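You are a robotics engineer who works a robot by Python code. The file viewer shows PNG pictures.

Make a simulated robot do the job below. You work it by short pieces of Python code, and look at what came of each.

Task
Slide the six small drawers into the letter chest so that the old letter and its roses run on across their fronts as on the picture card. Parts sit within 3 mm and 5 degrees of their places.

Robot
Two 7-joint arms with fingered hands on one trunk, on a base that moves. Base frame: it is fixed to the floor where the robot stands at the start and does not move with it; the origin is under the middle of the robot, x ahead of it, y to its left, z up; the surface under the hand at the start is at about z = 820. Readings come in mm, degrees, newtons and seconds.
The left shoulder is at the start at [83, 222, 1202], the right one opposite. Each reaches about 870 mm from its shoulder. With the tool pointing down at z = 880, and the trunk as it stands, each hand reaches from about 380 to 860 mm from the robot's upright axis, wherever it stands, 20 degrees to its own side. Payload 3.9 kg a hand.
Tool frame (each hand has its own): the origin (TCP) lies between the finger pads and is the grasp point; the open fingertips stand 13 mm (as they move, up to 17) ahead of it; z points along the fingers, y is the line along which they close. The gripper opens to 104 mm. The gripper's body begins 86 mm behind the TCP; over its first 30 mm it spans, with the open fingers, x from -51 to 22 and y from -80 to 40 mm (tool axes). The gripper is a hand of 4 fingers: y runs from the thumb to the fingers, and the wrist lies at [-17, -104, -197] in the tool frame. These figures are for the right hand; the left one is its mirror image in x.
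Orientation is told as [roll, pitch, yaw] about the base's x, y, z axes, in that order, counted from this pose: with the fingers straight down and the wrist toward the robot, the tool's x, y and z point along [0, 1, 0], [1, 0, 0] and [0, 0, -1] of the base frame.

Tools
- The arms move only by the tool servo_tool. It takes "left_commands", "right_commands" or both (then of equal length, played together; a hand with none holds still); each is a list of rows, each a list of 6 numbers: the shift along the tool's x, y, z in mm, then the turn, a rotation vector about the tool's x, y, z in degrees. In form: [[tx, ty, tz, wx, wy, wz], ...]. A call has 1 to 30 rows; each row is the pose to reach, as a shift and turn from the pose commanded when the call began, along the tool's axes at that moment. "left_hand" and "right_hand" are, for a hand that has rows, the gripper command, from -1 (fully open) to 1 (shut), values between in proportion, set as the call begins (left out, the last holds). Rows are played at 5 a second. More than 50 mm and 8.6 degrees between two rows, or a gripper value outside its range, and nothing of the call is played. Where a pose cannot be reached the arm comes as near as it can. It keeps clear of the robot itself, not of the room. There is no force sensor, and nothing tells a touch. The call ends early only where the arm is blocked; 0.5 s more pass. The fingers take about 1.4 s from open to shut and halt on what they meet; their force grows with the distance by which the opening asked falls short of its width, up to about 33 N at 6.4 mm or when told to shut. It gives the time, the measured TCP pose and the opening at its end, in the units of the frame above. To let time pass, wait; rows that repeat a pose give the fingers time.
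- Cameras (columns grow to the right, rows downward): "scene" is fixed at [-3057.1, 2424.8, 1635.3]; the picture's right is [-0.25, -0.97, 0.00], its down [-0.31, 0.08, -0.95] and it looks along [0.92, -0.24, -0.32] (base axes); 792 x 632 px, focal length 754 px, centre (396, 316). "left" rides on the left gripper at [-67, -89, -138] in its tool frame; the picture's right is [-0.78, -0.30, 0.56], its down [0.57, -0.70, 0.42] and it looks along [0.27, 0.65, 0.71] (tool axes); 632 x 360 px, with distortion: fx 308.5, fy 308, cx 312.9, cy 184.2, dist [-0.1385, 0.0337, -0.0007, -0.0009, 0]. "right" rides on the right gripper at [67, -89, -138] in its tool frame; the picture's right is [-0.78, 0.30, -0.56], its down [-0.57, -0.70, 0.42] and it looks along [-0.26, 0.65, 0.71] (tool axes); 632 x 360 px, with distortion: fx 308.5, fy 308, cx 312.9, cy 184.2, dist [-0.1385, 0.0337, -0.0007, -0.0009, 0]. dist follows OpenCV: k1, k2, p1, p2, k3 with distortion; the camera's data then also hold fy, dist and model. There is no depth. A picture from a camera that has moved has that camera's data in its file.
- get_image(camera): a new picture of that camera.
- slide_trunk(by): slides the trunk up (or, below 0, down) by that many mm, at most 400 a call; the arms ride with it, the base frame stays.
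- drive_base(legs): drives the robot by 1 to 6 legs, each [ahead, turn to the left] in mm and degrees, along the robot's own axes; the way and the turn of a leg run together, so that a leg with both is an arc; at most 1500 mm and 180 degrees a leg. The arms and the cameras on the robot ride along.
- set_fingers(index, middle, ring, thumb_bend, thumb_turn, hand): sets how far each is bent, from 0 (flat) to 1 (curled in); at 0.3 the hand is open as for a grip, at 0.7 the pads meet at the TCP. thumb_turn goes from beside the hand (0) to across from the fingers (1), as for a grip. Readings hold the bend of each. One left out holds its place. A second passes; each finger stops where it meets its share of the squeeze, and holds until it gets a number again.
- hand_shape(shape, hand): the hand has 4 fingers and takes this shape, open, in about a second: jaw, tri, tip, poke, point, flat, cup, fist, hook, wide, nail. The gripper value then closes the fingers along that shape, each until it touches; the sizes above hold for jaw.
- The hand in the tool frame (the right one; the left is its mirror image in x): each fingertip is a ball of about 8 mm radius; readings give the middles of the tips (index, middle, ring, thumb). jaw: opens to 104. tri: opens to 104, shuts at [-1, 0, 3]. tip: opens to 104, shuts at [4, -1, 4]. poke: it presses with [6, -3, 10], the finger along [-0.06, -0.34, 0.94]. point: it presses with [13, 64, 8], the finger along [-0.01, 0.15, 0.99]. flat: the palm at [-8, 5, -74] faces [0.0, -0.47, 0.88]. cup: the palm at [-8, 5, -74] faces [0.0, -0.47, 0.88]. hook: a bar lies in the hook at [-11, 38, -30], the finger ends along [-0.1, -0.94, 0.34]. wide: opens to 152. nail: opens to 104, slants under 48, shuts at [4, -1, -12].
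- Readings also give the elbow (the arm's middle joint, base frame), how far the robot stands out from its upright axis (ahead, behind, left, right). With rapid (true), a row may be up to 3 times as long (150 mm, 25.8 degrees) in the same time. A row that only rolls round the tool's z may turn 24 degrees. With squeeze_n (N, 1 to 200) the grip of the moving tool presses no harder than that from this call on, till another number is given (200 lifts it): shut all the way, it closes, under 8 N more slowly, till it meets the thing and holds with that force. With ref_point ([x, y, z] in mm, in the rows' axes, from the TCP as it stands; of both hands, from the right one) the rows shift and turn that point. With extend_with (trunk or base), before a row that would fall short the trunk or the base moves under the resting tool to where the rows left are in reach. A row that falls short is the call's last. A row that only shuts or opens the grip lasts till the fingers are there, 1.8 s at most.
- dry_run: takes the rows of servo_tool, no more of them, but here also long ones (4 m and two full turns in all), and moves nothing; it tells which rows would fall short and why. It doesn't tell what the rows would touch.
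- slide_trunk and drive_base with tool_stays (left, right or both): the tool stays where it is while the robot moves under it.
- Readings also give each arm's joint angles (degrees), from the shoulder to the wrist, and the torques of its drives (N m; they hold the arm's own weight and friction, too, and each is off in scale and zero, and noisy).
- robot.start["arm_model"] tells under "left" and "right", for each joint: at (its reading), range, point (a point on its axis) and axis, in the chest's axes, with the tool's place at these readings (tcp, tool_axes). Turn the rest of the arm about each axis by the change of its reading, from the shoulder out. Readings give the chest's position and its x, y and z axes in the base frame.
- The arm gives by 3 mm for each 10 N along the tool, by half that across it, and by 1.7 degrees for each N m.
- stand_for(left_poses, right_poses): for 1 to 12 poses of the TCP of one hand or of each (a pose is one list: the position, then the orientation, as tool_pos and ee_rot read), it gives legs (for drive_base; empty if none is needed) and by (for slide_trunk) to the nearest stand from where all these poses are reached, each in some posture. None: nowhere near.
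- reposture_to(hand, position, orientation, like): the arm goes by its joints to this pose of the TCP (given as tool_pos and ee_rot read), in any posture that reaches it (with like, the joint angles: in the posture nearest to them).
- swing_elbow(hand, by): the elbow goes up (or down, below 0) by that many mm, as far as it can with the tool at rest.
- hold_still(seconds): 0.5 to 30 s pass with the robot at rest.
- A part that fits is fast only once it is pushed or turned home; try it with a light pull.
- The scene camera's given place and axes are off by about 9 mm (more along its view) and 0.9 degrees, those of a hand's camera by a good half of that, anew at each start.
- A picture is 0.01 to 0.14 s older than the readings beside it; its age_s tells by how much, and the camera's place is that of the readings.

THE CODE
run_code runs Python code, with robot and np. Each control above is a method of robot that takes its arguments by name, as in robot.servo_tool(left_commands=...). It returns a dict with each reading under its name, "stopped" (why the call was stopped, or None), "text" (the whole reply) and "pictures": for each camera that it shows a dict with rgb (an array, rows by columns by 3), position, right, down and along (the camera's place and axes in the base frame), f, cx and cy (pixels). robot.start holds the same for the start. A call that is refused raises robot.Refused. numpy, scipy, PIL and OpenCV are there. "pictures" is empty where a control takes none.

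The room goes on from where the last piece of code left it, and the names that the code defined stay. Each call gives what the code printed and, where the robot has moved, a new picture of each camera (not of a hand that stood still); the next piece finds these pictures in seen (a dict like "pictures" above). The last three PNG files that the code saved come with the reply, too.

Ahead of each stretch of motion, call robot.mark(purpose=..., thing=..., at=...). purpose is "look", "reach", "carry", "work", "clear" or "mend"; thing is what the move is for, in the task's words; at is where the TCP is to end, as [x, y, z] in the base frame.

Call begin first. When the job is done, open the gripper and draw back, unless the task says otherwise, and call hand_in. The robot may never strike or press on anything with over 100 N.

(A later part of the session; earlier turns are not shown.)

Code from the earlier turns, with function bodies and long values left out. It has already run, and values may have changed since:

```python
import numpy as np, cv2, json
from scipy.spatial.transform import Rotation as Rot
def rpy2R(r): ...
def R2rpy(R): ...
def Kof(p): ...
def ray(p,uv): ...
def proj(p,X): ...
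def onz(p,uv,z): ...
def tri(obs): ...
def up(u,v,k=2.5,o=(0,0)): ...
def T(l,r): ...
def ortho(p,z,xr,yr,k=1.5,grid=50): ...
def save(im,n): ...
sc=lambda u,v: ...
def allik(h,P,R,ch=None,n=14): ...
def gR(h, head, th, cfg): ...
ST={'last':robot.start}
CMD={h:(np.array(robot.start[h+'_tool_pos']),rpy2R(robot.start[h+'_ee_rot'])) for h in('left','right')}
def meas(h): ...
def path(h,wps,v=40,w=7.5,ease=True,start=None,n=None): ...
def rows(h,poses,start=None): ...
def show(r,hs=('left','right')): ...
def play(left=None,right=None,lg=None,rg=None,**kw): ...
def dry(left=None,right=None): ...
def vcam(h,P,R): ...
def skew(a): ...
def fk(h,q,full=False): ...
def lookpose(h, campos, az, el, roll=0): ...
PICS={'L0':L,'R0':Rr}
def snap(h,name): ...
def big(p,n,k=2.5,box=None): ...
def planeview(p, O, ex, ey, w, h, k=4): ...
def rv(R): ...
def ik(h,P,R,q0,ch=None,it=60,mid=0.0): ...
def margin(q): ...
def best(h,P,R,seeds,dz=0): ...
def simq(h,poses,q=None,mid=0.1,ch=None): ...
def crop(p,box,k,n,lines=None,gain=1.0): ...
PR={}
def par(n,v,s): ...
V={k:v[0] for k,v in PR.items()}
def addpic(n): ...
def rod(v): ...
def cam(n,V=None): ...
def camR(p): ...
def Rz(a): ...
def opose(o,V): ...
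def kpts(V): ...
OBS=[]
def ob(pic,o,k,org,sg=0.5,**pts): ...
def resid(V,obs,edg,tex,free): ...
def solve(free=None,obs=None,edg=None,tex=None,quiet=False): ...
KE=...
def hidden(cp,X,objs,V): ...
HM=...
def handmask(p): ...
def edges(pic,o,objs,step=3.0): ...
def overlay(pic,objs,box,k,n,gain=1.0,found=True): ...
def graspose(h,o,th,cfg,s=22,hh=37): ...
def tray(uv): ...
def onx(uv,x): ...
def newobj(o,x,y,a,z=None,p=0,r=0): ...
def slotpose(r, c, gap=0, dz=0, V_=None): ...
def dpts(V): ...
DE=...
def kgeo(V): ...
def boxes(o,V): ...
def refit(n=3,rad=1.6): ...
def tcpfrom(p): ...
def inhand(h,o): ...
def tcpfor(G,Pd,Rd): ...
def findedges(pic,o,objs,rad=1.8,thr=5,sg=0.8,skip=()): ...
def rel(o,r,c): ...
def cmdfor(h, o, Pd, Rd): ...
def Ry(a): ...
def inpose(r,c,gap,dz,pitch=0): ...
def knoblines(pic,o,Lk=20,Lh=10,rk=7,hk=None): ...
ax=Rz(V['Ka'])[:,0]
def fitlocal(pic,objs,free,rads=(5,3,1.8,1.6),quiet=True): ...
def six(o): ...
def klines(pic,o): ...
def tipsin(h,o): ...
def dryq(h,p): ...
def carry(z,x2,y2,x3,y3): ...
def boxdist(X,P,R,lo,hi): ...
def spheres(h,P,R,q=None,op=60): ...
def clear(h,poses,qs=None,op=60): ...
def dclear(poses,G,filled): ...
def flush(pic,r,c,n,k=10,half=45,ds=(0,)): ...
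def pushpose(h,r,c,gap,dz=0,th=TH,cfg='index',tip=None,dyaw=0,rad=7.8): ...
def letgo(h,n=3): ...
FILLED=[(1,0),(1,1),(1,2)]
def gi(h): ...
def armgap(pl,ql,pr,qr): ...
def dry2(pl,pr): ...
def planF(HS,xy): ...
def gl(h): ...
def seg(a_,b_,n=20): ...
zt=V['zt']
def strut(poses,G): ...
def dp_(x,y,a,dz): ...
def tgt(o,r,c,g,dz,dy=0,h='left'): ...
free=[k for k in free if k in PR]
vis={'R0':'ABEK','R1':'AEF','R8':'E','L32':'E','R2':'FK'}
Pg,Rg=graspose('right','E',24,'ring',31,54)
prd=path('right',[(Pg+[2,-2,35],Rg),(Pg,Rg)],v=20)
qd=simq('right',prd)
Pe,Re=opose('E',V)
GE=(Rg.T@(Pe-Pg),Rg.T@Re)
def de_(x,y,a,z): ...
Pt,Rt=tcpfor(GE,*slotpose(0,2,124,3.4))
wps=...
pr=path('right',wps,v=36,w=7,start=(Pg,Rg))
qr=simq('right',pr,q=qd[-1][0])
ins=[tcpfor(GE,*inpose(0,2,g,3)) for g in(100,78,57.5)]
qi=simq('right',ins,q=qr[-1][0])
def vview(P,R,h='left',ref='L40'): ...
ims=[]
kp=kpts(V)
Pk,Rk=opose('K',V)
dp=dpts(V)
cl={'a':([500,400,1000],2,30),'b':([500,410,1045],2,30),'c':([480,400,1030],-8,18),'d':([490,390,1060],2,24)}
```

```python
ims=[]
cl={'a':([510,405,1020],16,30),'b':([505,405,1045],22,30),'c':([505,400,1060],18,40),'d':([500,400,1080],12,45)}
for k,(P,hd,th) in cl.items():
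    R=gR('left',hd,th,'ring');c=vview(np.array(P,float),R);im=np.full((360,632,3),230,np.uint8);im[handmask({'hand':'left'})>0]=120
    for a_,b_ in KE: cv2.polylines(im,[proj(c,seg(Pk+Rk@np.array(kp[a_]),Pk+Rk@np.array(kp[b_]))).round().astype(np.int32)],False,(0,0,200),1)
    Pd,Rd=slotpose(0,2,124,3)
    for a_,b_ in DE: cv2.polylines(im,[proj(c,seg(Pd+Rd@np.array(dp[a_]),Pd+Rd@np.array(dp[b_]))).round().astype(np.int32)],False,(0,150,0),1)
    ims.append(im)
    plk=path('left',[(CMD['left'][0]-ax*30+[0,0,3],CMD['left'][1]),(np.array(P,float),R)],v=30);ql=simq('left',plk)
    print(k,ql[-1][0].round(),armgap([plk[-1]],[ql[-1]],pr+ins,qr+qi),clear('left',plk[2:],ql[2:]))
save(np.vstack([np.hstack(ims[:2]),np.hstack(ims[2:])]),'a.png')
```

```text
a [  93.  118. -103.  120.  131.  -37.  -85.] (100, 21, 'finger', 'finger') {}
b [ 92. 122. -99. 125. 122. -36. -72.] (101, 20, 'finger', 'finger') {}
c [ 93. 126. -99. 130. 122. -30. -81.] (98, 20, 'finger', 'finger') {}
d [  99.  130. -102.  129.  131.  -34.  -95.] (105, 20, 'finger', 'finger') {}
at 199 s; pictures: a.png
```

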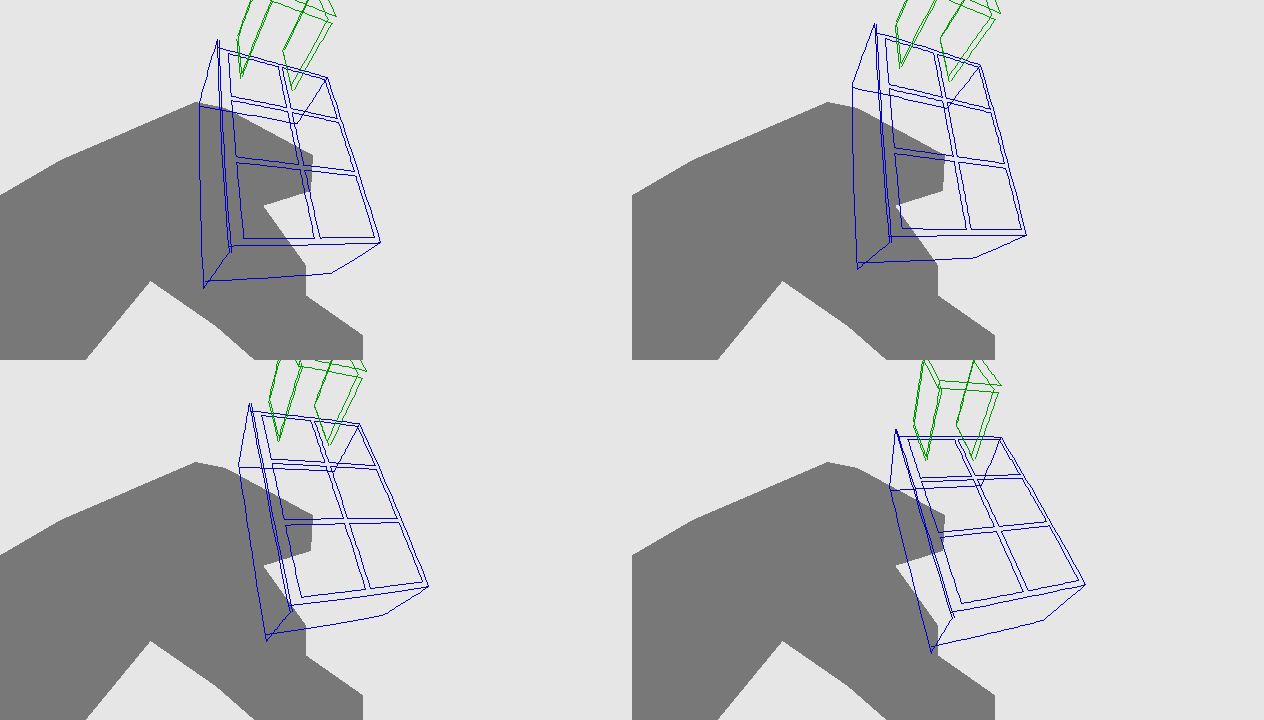

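```python
Ppark=np.array([495,398,1078.]);Rpark=gR('left',9,45,'ring')
plk=path('left',[(CMD['left'][0]-ax*28+[0,0,4],CMD['left'][1]),(Ppark,Rpark)],v=28,w=6)
Pg,Rg=graspose('right','E',24,'ring',31,54);Pg=Pg+[0,-0.5,0]
prd=path('right',[(Pg+[-1,-2,35],Rg),(Pg,Rg)],v=20,n=len(plk))
print(len(plk),dry2(plk,prd),clear('right',prd,op=54),clear('left',plk,simq('left',plk)))
robot.mark(purpose='reach',thing='top-right drawer',at=Pg.round().tolist())
ST['last']=robot.hand_shape(shape='tri',hand='right');print(ST['last']['right_fingertips'])
play(left=plk,right=prd,rg=-0.77)
tipsin('right','E')
snap('right','R9');addpic('R9');overlay('R9',['E'],(150,100,420,360),4,'a.png',1.2);
```

```text
6 every row is in reach {('card', 'finger'): (9, 5)} {('chest', 'ring'): (22, 0)}
[[13.0, 58.8, 4.0], [-10.6, 60.0, 3.5], [-30.3, -7.2, -50.9], [0.5, -59.7, 0.5]]
t 203.8 stopped None
  left [495.7, 398.8, 1076.6] [45.0, 0.1, -81.0] gap 104.0 q [106.4, 131.1, -108.6, 128.0, 130.8, -37.9, -98.3] elb [6.7, 483.2, 1273.9] err [ 0.7  0.8 -1.4]
  right [687.6, -257.1, 886.3] [-23.8, 0.1, 91.0] gap 91.2 q [51.8, 54.5, -57.0, 52.5, -57.7, 57.5, 68.5] elb [289.1, -410.5, 1122.9] err [ 0.1 -1.2 -1.7]
tips in drawer [[22.2, 51.8, 44.3], [42.8, 51.8, 53.4], [36.9, -7.7, 113.2], [32.2, -56.2, 48.7]]
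at 204 s; pictures: scene, right, left, a.png
```

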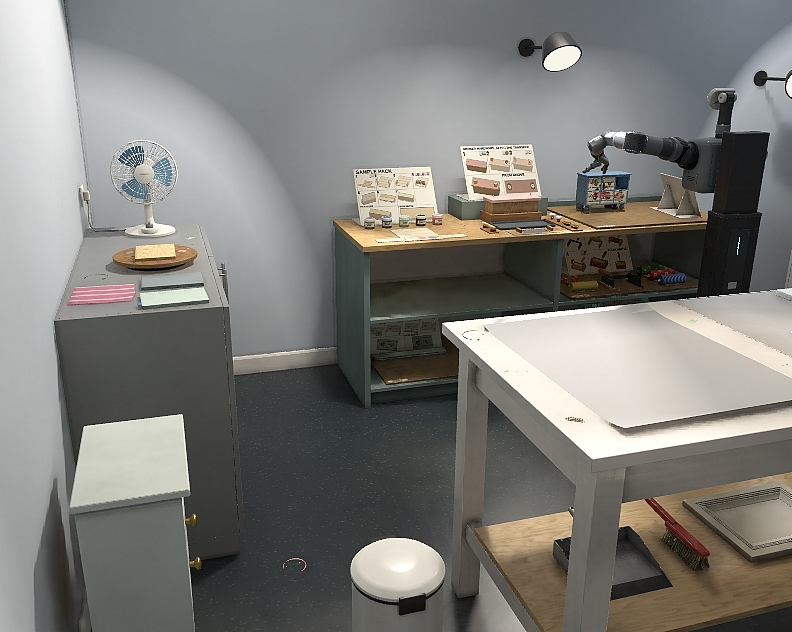

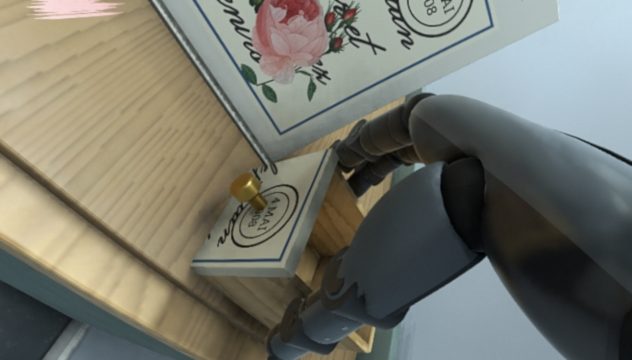

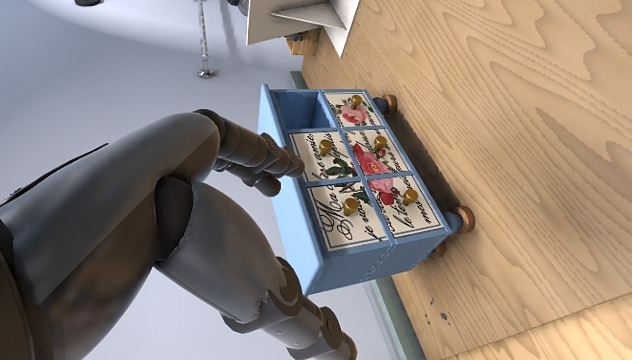

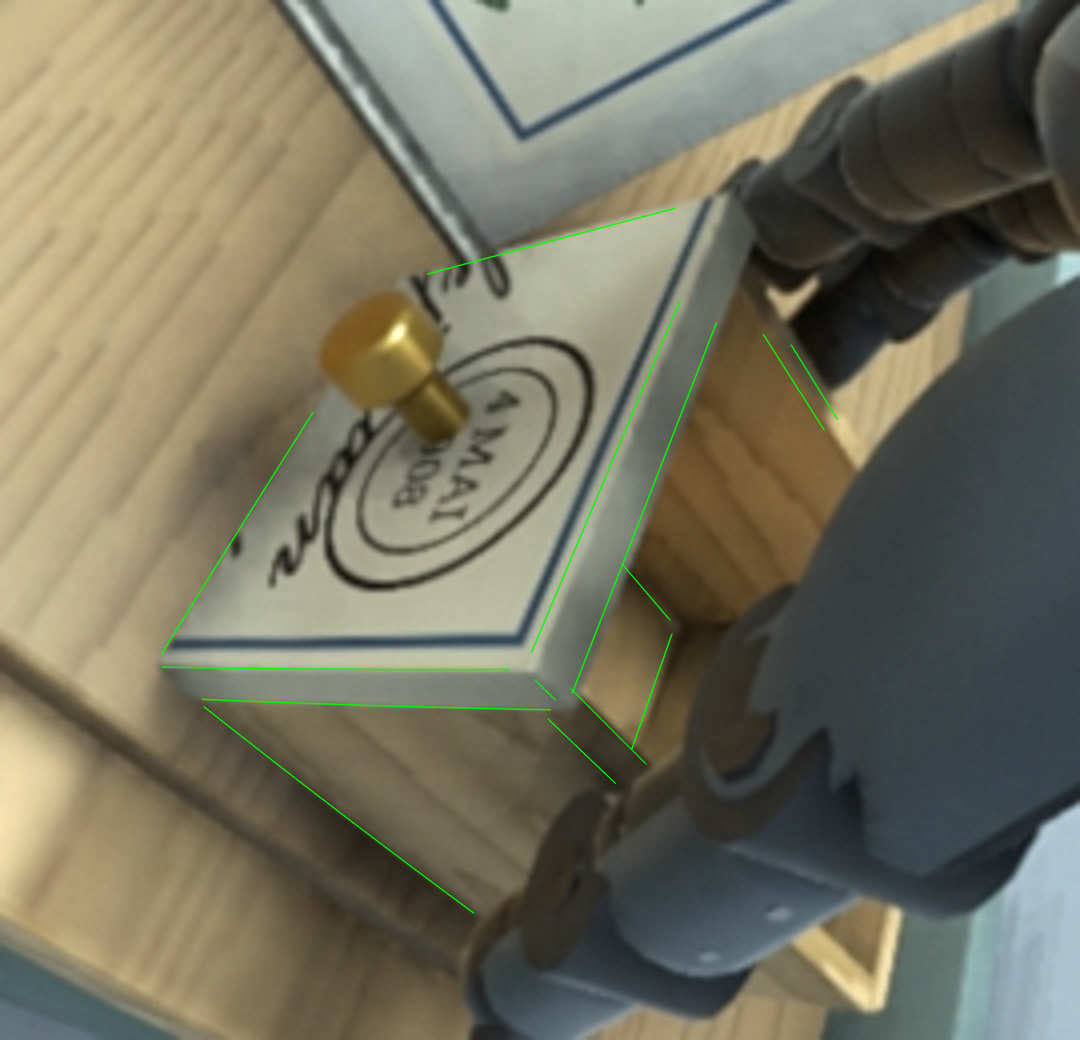

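```python
Pc,Rc=CMD['right']
play(right=[(Pc+[0,0.5,1.5],Rc)],rg=1)
tipsin('right','E');print(ST['last']['right_bend'])
snap('right','R10');addpic('R10');crop(PICS['R10'],(180,130,400,360),5,'a.png',None,1.3);
```

```text
t 204.4 stopped None
  right [689.2, -255.4, 888.8] [-23.8, 0.1, 91.0] gap 80.3 q [52.0, 54.5, -57.0, 52.7, -57.8, 57.5, 68.7] elb [289.8, -410.2, 1120.1] err [ 1.7  0.  -0.7]
tips in drawer [[24.1, 45.6, 46.9], [44.1, 48.4, 55.1], [38.5, -6.0, 115.7], [33.8, -48.5, 51.5]]
[0.4, 0.39, 0.95, 0.39, 0.99]
at 204 s; pictures: scene, right, a.png
```

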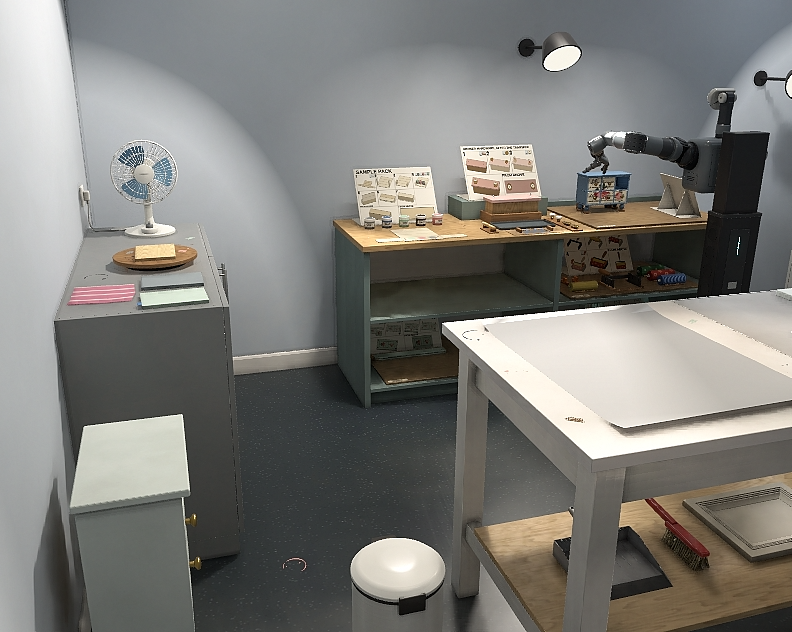

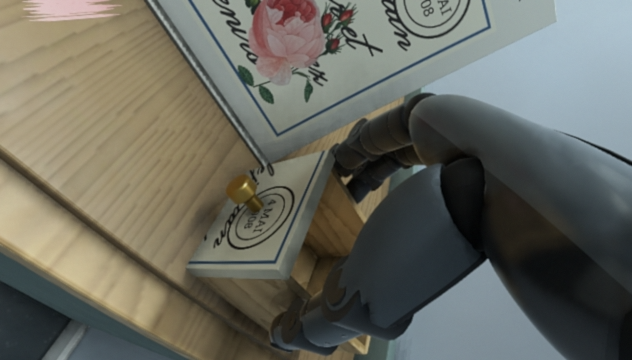

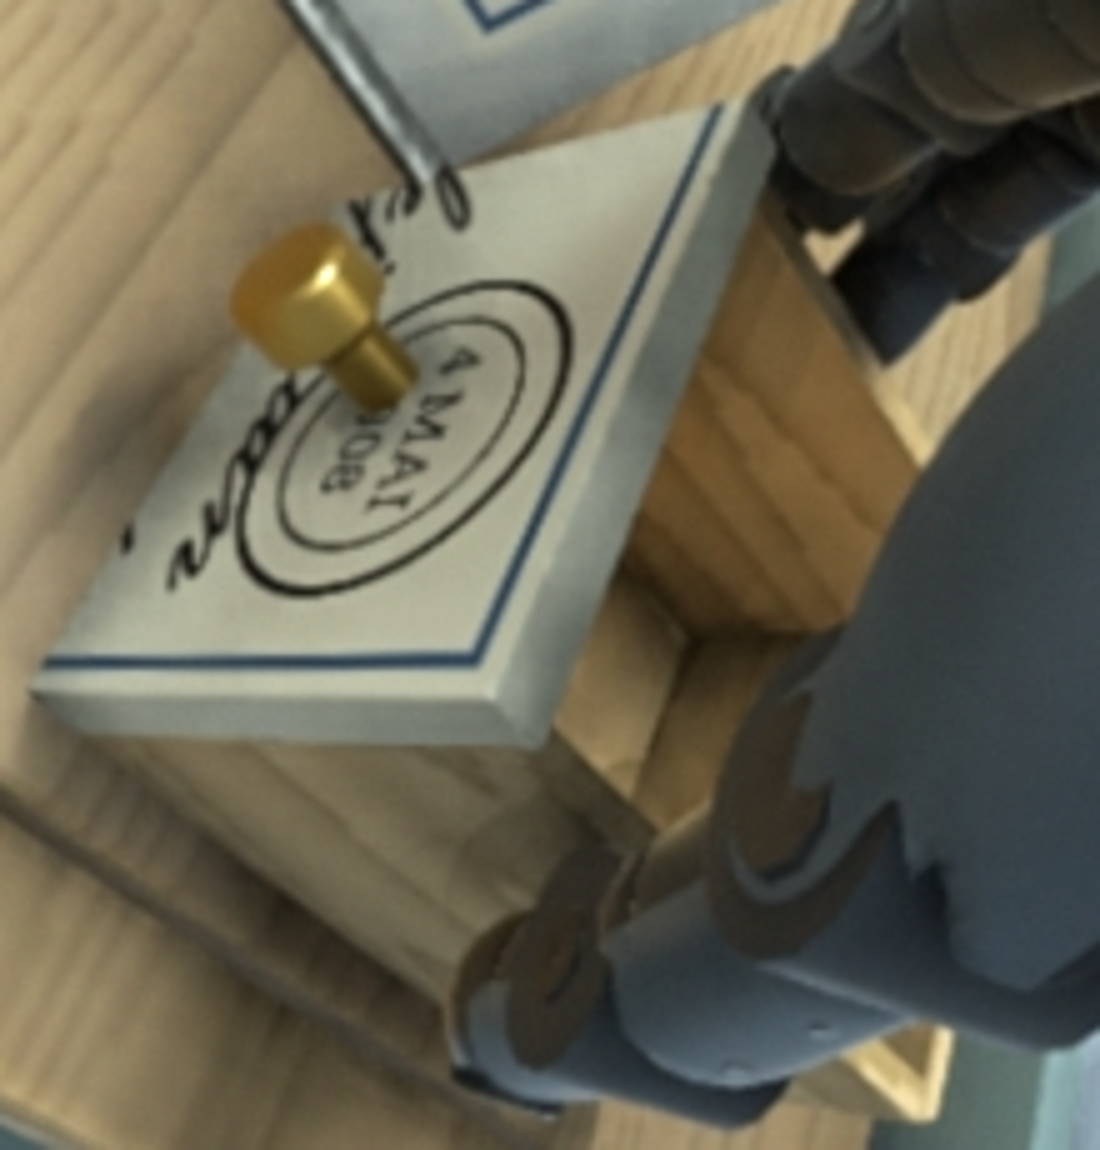

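```python
r_=robot.get_image(camera='right');print({k:v for k,v in r_.items() if k not in('pictures',)})
snap('right','R10');crop(PICS['R10'],(180,130,400,360),5,'a.png',None,1.3);
```

```text
{'stopped': None, 'text': 'taken', 'taken': ''}
at 204 s; pictures: a.png
```

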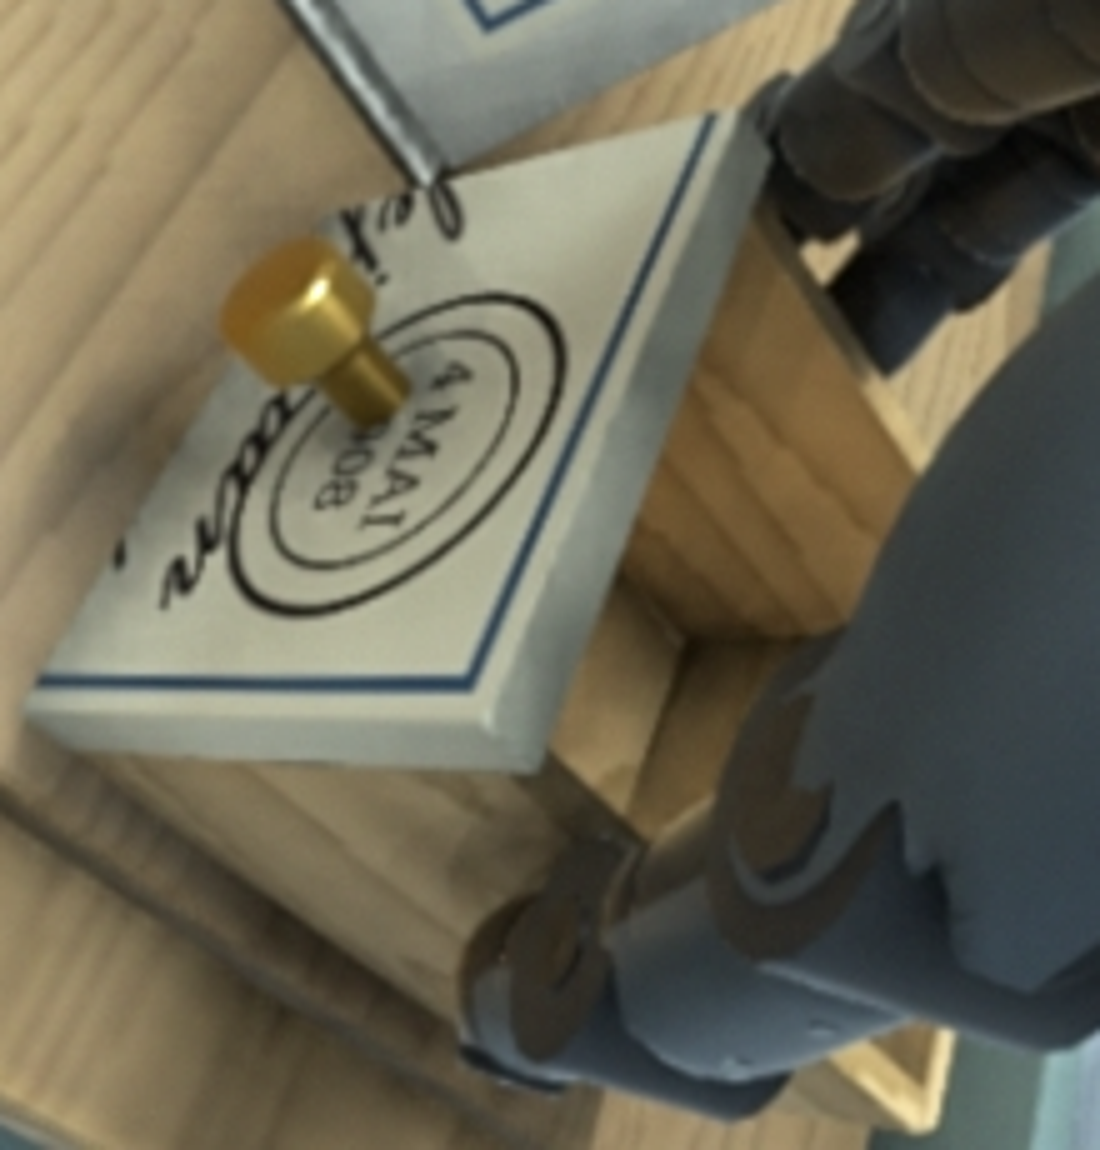

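```python
ST['last']=robot.hold_still(seconds=0.7);tipsin('right','E');print(ST['last']['right_bend'],ST['last']['right_finger_gap'],ST['last']['time'],meas('right')[0])
snap('right','R10');crop(PICS['R10'],(180,130,400,360),5,'a.png',None,1.3);
```

```text
tips in drawer [[23.5, 42.3, 46.1], [44.3, 41.4, 55.2], [37.5, -7.6, 118.8], [34.4, -45.0, 52.3]]
[0.44, 0.44, 0.97, 0.42, 1.0] 71.3 205.2 [ 689.3 -255.7  888.6]
at 205 s; pictures: scene, right, a.png
```

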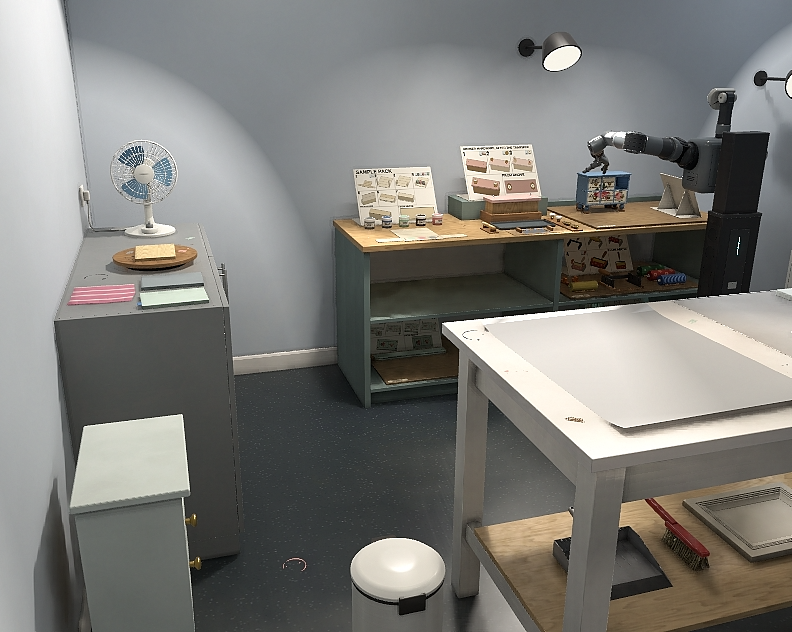

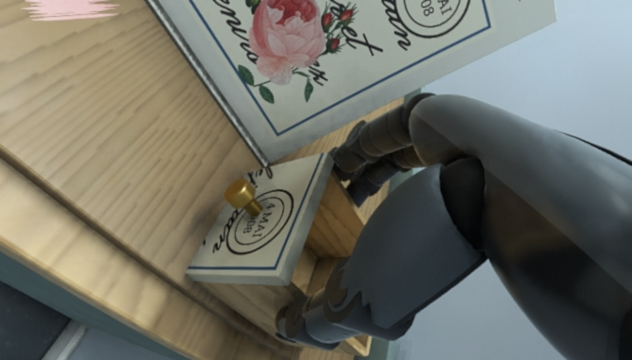

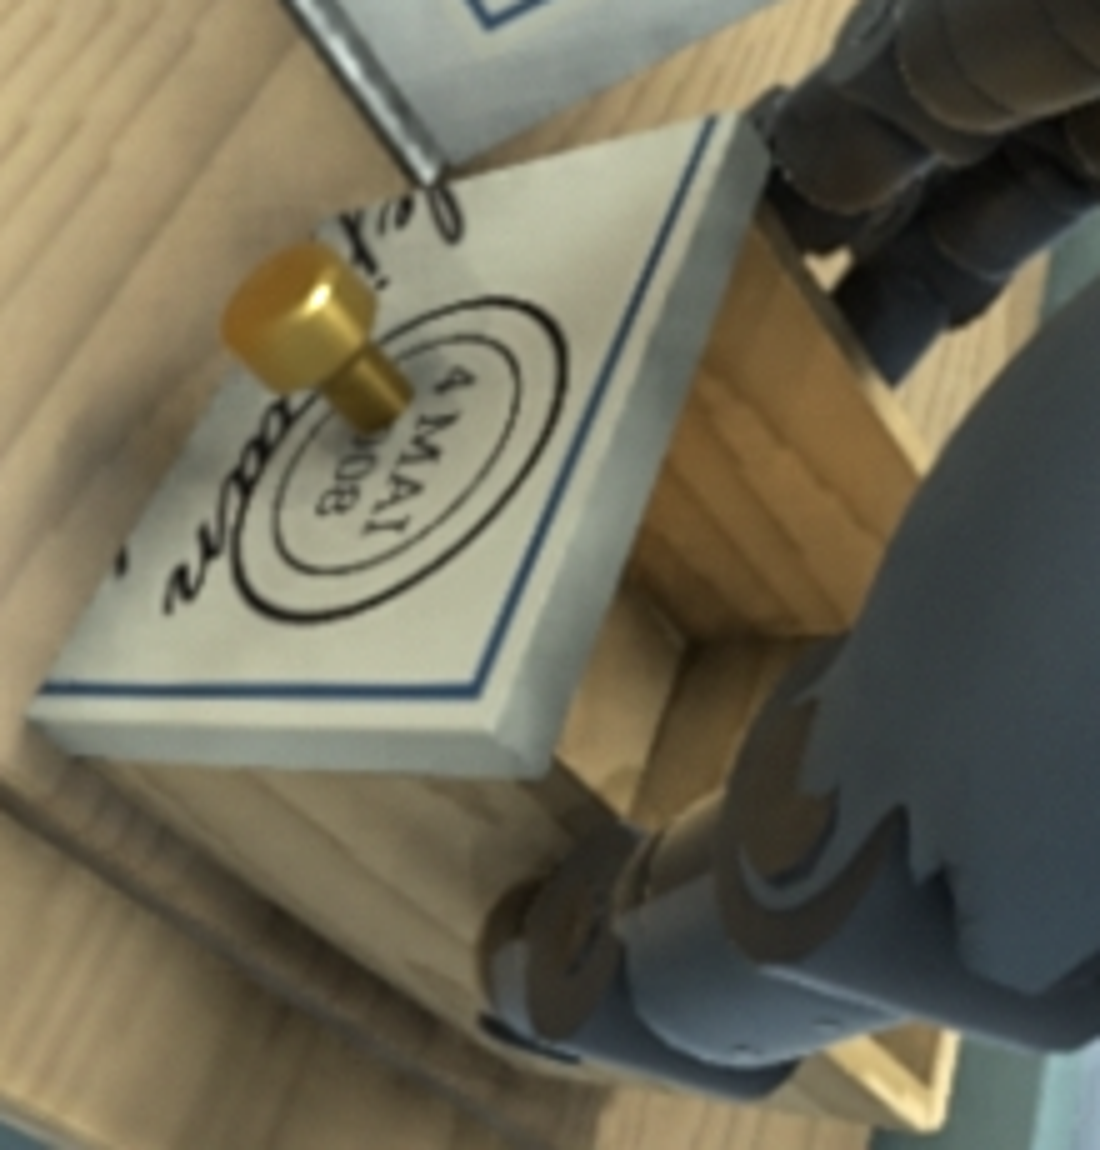

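```python
MR=[[(331,152),(336,143),(358,117),(408,100),(425,90),(632,150),(632,360),(420,360),(385,335),(345,338),(332,353),(272,338),(274,312),(300,292),(320,285),(326,262),(348,252),(366,218),(358,210),(340,185)]]
PICS['R10']['mask']=MR
newobj('E2',V['Ex'],V['Ey']-1.8,V['Ea']+1.5,zt,0,0)
ob('R10','E2',5,(180,130),0.6,FTL=(737,112),PTL=(773,155),FTR=(492,729),PTR=(540,780),FBR=(25,716),PBR=(68,755),BTR=(935,1132))
solve(free=six('E2'),obs=[o for o in OBS if o[0]=='R10'],edg=[],tex=[],quiet=True)
fitlocal('R10',['E2'],six('E2'),rads=(1.2,1.5,1.5),quiet=False);tipsin('right','E2')
overlay('R10',['E2'],(180,130,400,360),5,'a.png',1.3)
GE=inhand('right','E2');Pc,Rc=CMD['right']
Pt,Rt=tcpfor(GE,*slotpose(0,2,122,3.6))
wps=[(Pc+[0,-4,40],Rc),de_(632,-258,2,985),de_(575,-190,2,1062),de_(508,-80,2,1072),de_(472,30,2,1036),de_(464,125,2,977),(Pt,Rt)]
pr=path('right',wps,v=36,w=7);qr=simq('right',pr)
print(len(pr),clear('right',pr,qr,op=45),dclear(pr[3:],GE,FILLED),dryq('right',pr),max(q[0][6] for q in qr),armgap([CMD['left']],simq('left',[CMD['left']]),pr,qr))
```

```text
{'E2x': (656.64, 0.58), 'E2y': (-258.55, 0.57), 'E2z': (835.99, 0.55), 'E2a': (2.13, 0.12), 'E2p': (-0.01, 0.12), 'E2r': (-0.09, 0.12), 'R10pt0': (0.0, 0.5), 'R10pt1': (0.0, 0.5), 'R10pt2': (0.0, 0.5), 'R10pr0': (0.0, 0.08), 'R10pr1': (0.0, 0.08), 'R10pr2': (0.0, 0.08)}
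tips in drawer [[24.2, 44.3, 44.2], [45.0, 43.0, 53.3], [37.3, -5.9, 116.8], [33.5, -43.2, 50.3]]
21 {('card', 'finger'): (23, 0)} {'card': (38, 5), 'chest': (22, 17), 'top': (17, 17), (1, 2): (37, 17), (0, 1): (38, 17), (1, 1): (53, 17)} every row is in reach 158.06516366937703 (102, 20, 'finger', 'finger')
at 205 s; pictures: scene, a.png
```

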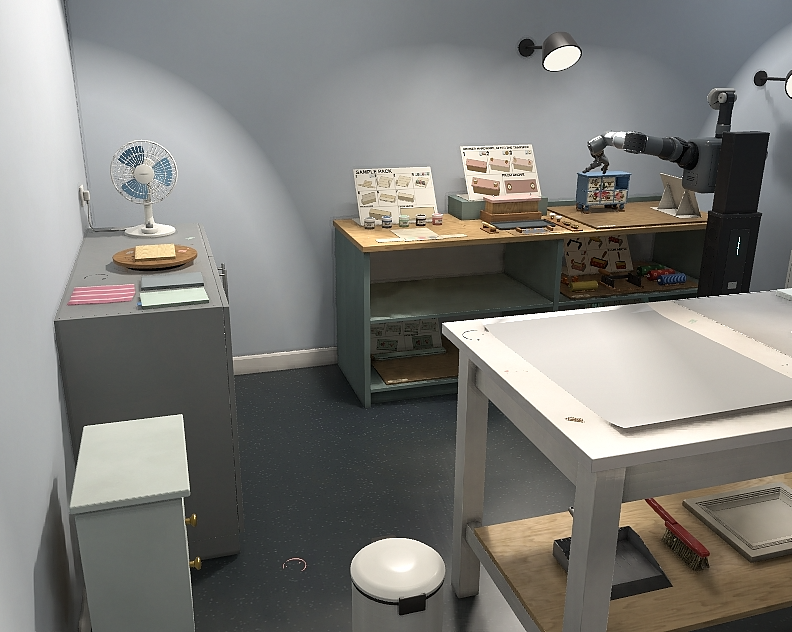

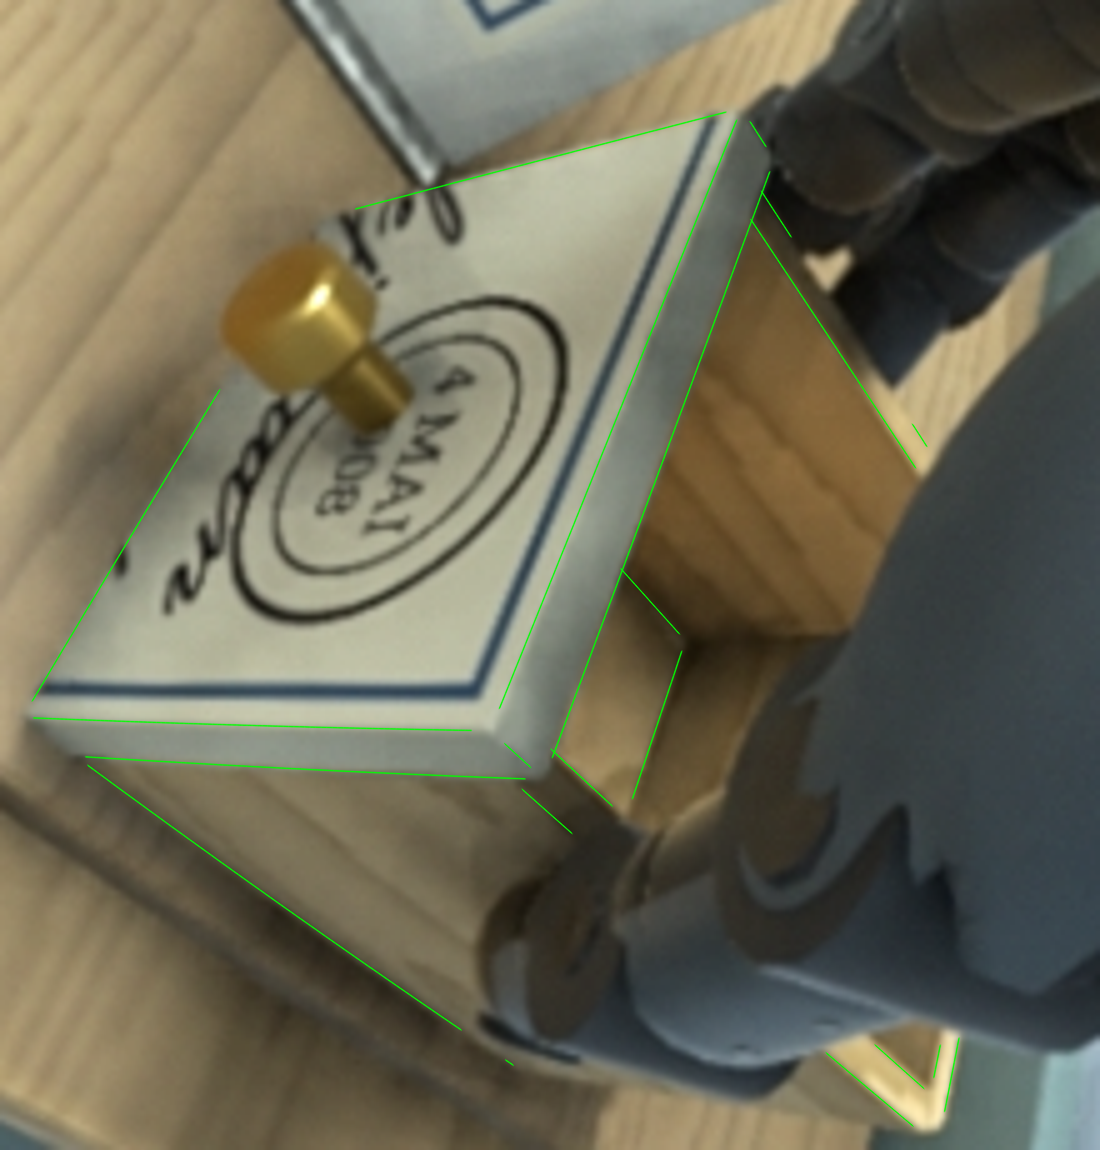

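```python
robot.mark(purpose='carry',thing='top-right drawer',at=tcpfor(GE,*slotpose(0,2,57.5,2.2))[0].round().tolist())
play(right=pr)
print(clear('right',[CMD['right']],simq('right',[CMD['right']]),op=45))
```

```text
t 209.9 stopped None
  right [512.2, 160.6, 1014.2] [-23.8, 0.2, 91.0] gap 70.9 q [84.3, 34.1, -72.2, 89.9, -98.9, 47.6, 156.4] elb [373.9, -276.6, 1217.3] err [-0.8  0.9 -0.7]
{}
at 210 s; pictures: scene, right
```

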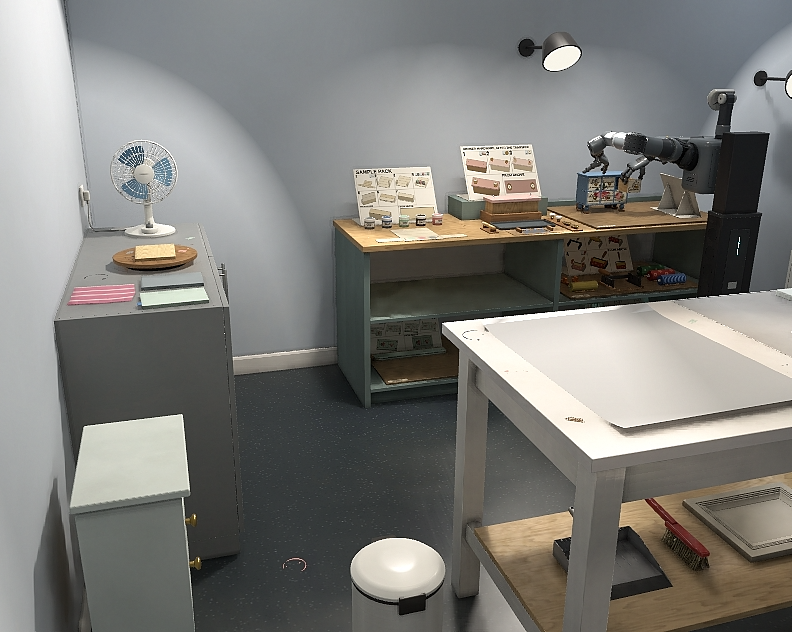

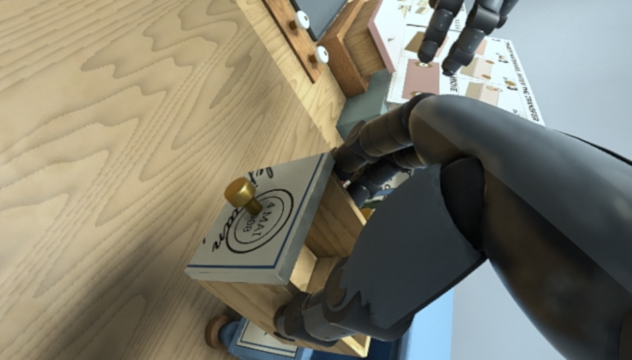

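```python
snap('right','R11');addpic('R11');PICS['R11']['mask']=MR;snap('left','L41');addpic('L41')
Pq,Rq=tcpfrom(PICS['R11']);print(Pq,R2rpy(Rq),meas('right')[0],CMD['right'][0])
def setfrom(o,pic,G):
    Pt_,Rt_=tcpfrom(PICS[pic]);P=Pt_+Rt_@G[0];a,pi,ro=Rot.from_matrix(Rt_@G[1]).as_euler('ZYX',degrees=True);newobj(o,P[0],P[1],a,P[2],pi,ro)
def getG(o,pic):
    Pt_,Rt_=tcpfrom(PICS[pic]);P,R=opose(o,V);return Rt_.T@(P-Pt_),Rt_.T@R
setfrom('E3','R11',getG('E2','R10'));rel('E3',0,2)
overlay('R11',['E3','K'],(180,130,460,360),5,'a.png',1.3)
crop(PICS['R11'],(180,130,460,360),5,'b.png',None,1.3)
overlay('L41',['E3','K'],(230,0,410,150),7,'c.png',1.2);
```

```text
[ 513.3  162.  1014.1] [-23.8   0.1  90.9] [ 512.2  160.6 1014.2] [ 513.   159.7 1014.9]
E3 front [-120.83, 1.23, 3.54] back [-21.14, 1.35, 3.41] yaw,pitch,roll [0.07, 0.07, -0.13]
at 210 s; pictures: a.png, b.png, c.png
```

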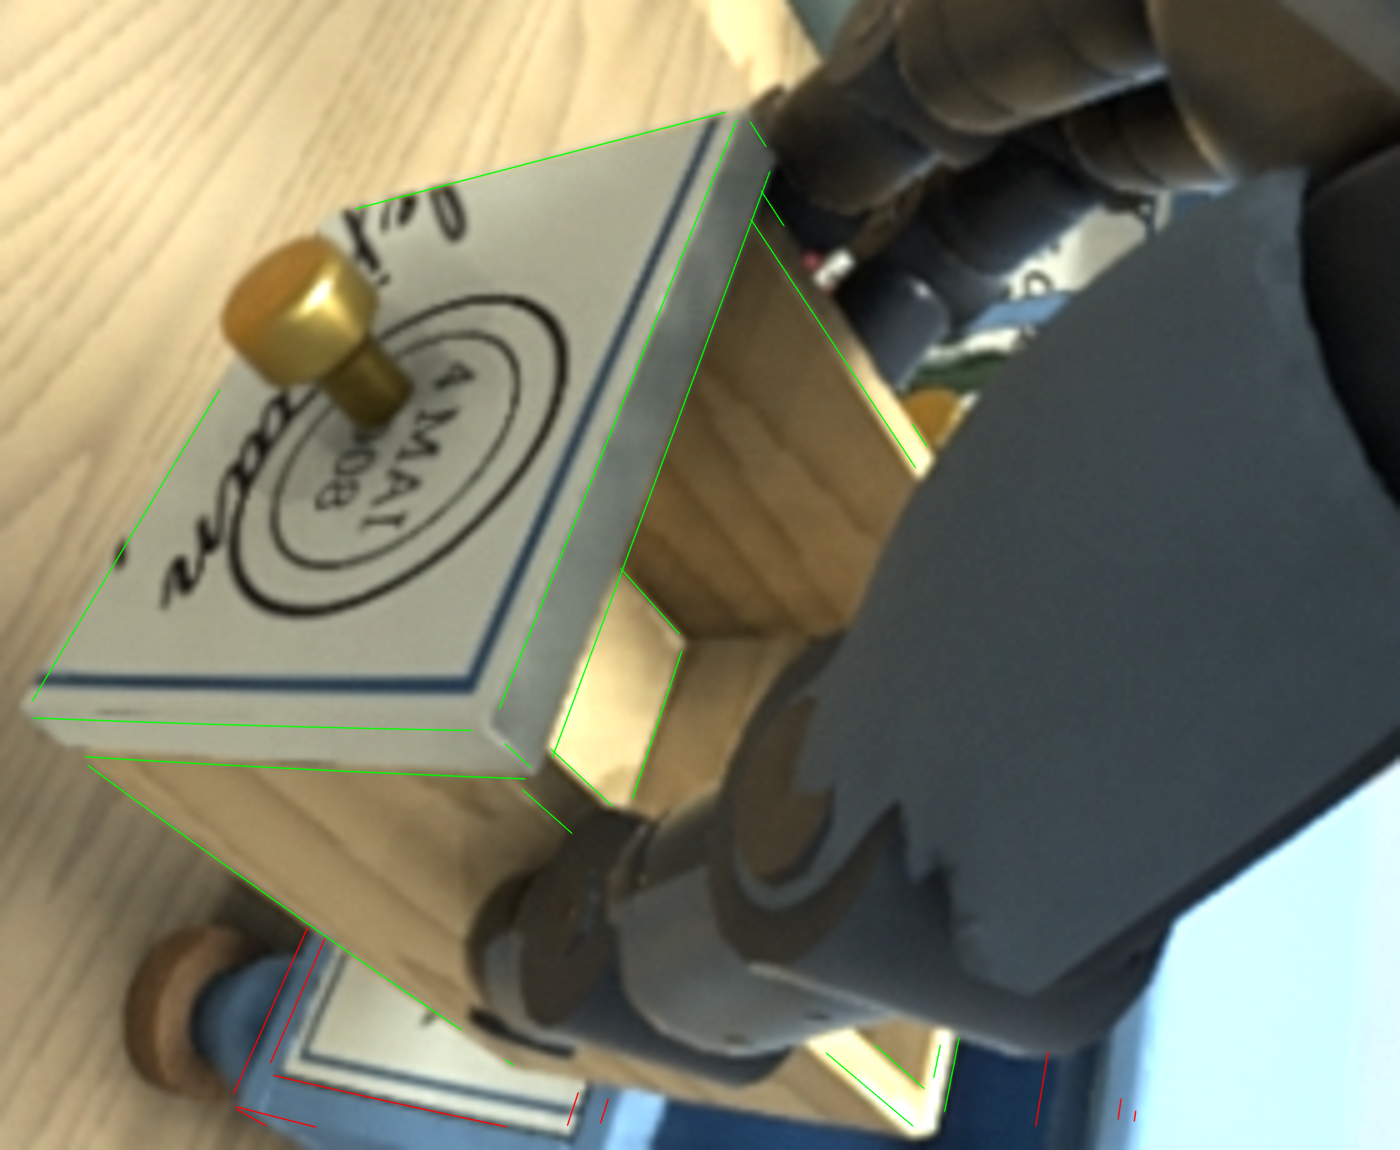

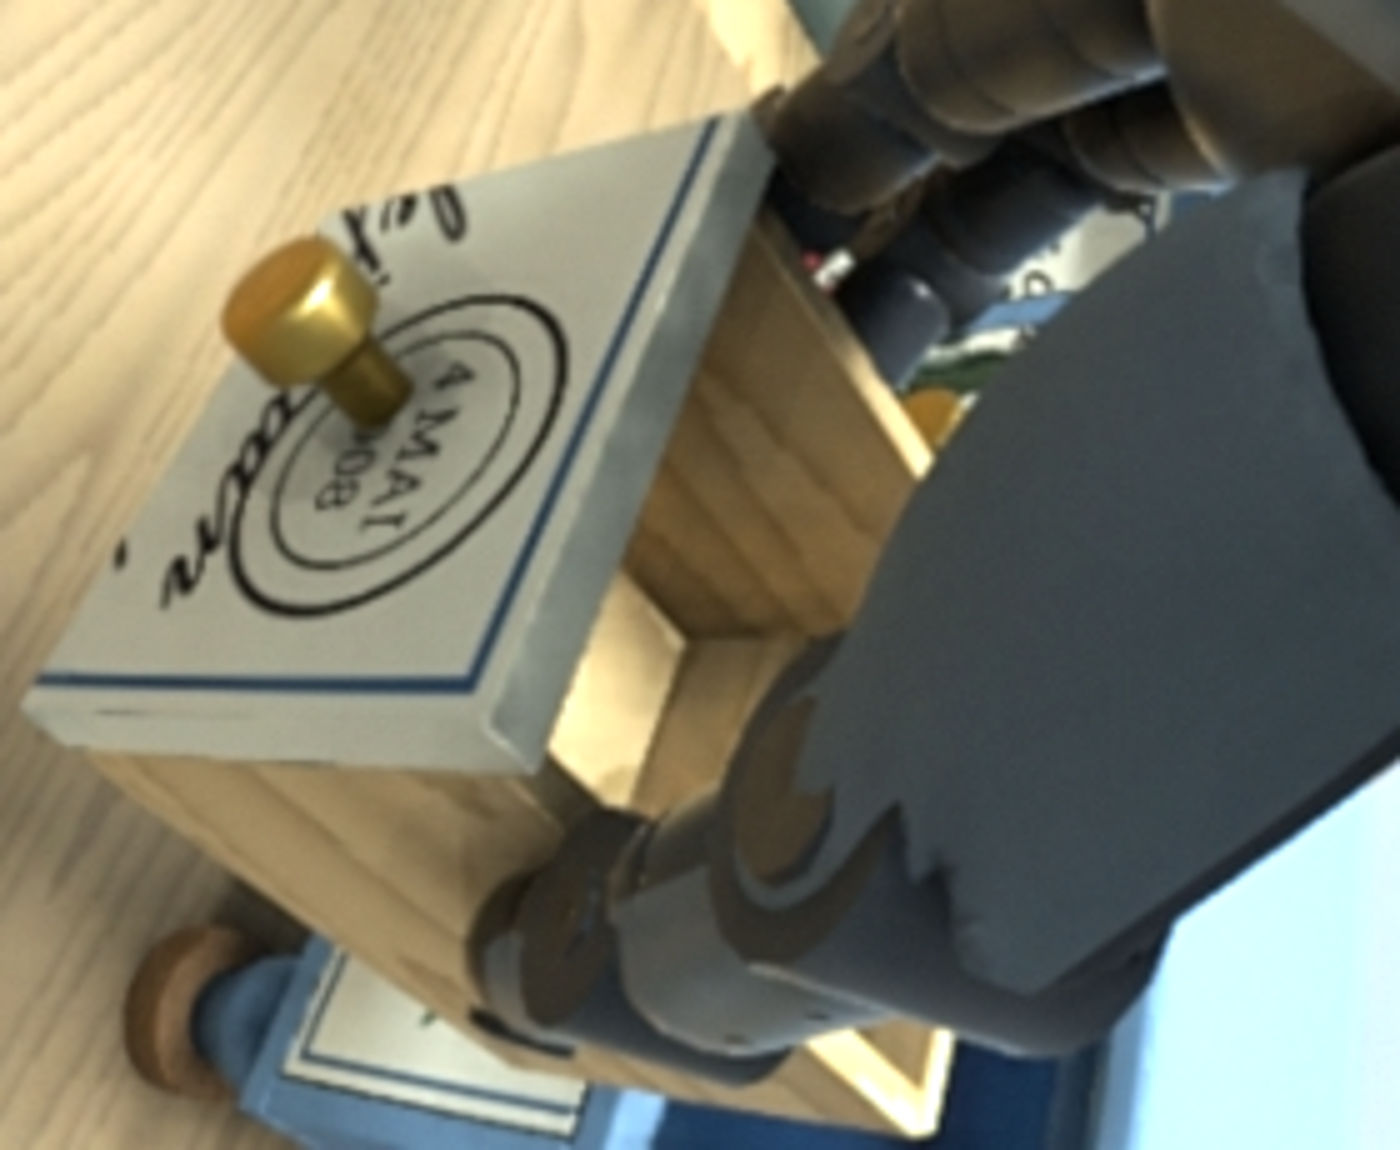

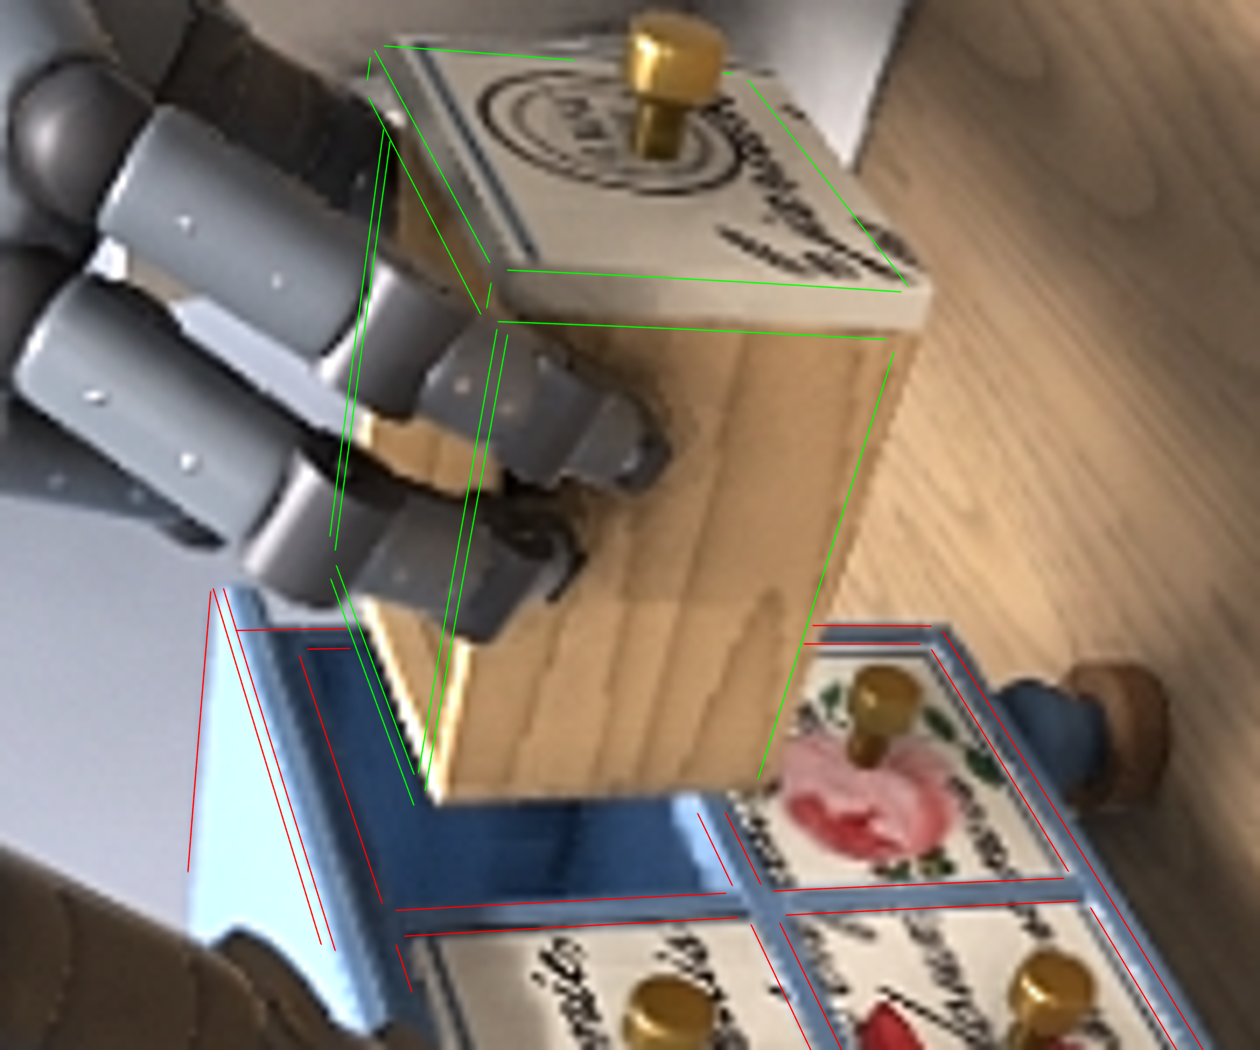

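```python
for i in range(3):
    par(f'R11pt{i}',0,1.5);par(f'R11pr{i}',0,0.25);par(f'L41pt{i}',0,0.8);par(f'L41pr{i}',0,0.15)
ob('R11','E3',5,(180,130),0.6,FTL=(740,113),PTL=(775,157),FTR=(488,722),PTR=(535,773),FBR=(20,706),PBR=(62,744),BTR=(935,1137))
ob('R11','K',5,(180,130),0.7,_12BR=(282,1074),_12TR=(579,1138),BFR=(240,1110))
ob('L41','E3',7,(230,0),0.7,FBL=(932,287),PBL=(924,328),FTR=(392,37),FBR=(772,72),BTL=(433,803))
def box2poly(pts,k,o):return [tuple(int(round(x)) for x in up(u,v,k,o)) for u,v in pts]
PICS['L41']['mask']=[HM['left'],box2poly([(0,0),(350,0),(410,130),(400,250),(490,300),(600,350),(690,440),(650,510),(590,530),(590,590),(490,660),(380,620),(290,620),(200,560),(0,510)],7,(230,0))]
fr=six('E3')+[f'{n}p{k}{i}' for n in('R11','L41') for k in 'tr' for i in range(3)]
obs_=[o for o in OBS if o[0] in('R11','L41')]
solve(free=fr,obs=obs_,edg=[],tex=[],quiet=True);rel('E3',0,2)
for rad in(1.5,1.5,1.3):
    e=[x for pic in('R11','L41') for o in('E3','K') for x in findedges(pic,o,['E3','K'],rad=rad)]
    sd=solve(free=fr,obs=obs_,edg=e,tex=[],quiet=True)
rel('E3',0,2);print({k:(round(V[k],2),round(float(sd[k]),2)) for k in fr})
overlay('R11',['E3','K'],(180,130,460,360),5,'a.png',1.3)
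overlay('L41',['E3','K'],(230,0,410,150),7,'c.png',1.2);
```

```text
E3 front [-122.33, 1.24, 1.42] back [-22.65, 0.0, 0.76] yaw,pitch,roll [-0.71, 0.38, 0.07]
E3 front [-122.24, 1.18, 2.09] back [-22.56, 0.23, 1.43] yaw,pitch,roll [-0.54, 0.38, 0.09]
{'E3x': (480.08, 0.28), 'E3y': (158.19, 0.33), 'E3z': (960.75, 0.28), 'E3a': (1.41, 0.15), 'E3p': (0.38, 0.12), 'E3r': (0.09, 0.16), 'R11pt0': (-1.54, 0.54), 'R11pt1': (0.1, 0.77), 'R11pt2': (-0.18, 0.32), 'R11pr0': (0.02, 0.15), 'R11pr1': (-0.1, 0.13), 'R11pr2': (0.02, 0.13), 'L41pt0': (-1.32, 0.48), 'L41pt1': (0.68, 0.47), 'L41pt2': (0.03, 0.38), 'L41pr0': (0.06, 0.07), 'L41pr1': (-0.07, 0.07), 'L41pr2': (-0.02, 0.06)}
at 210 s; pictures: a.png, c.png
```

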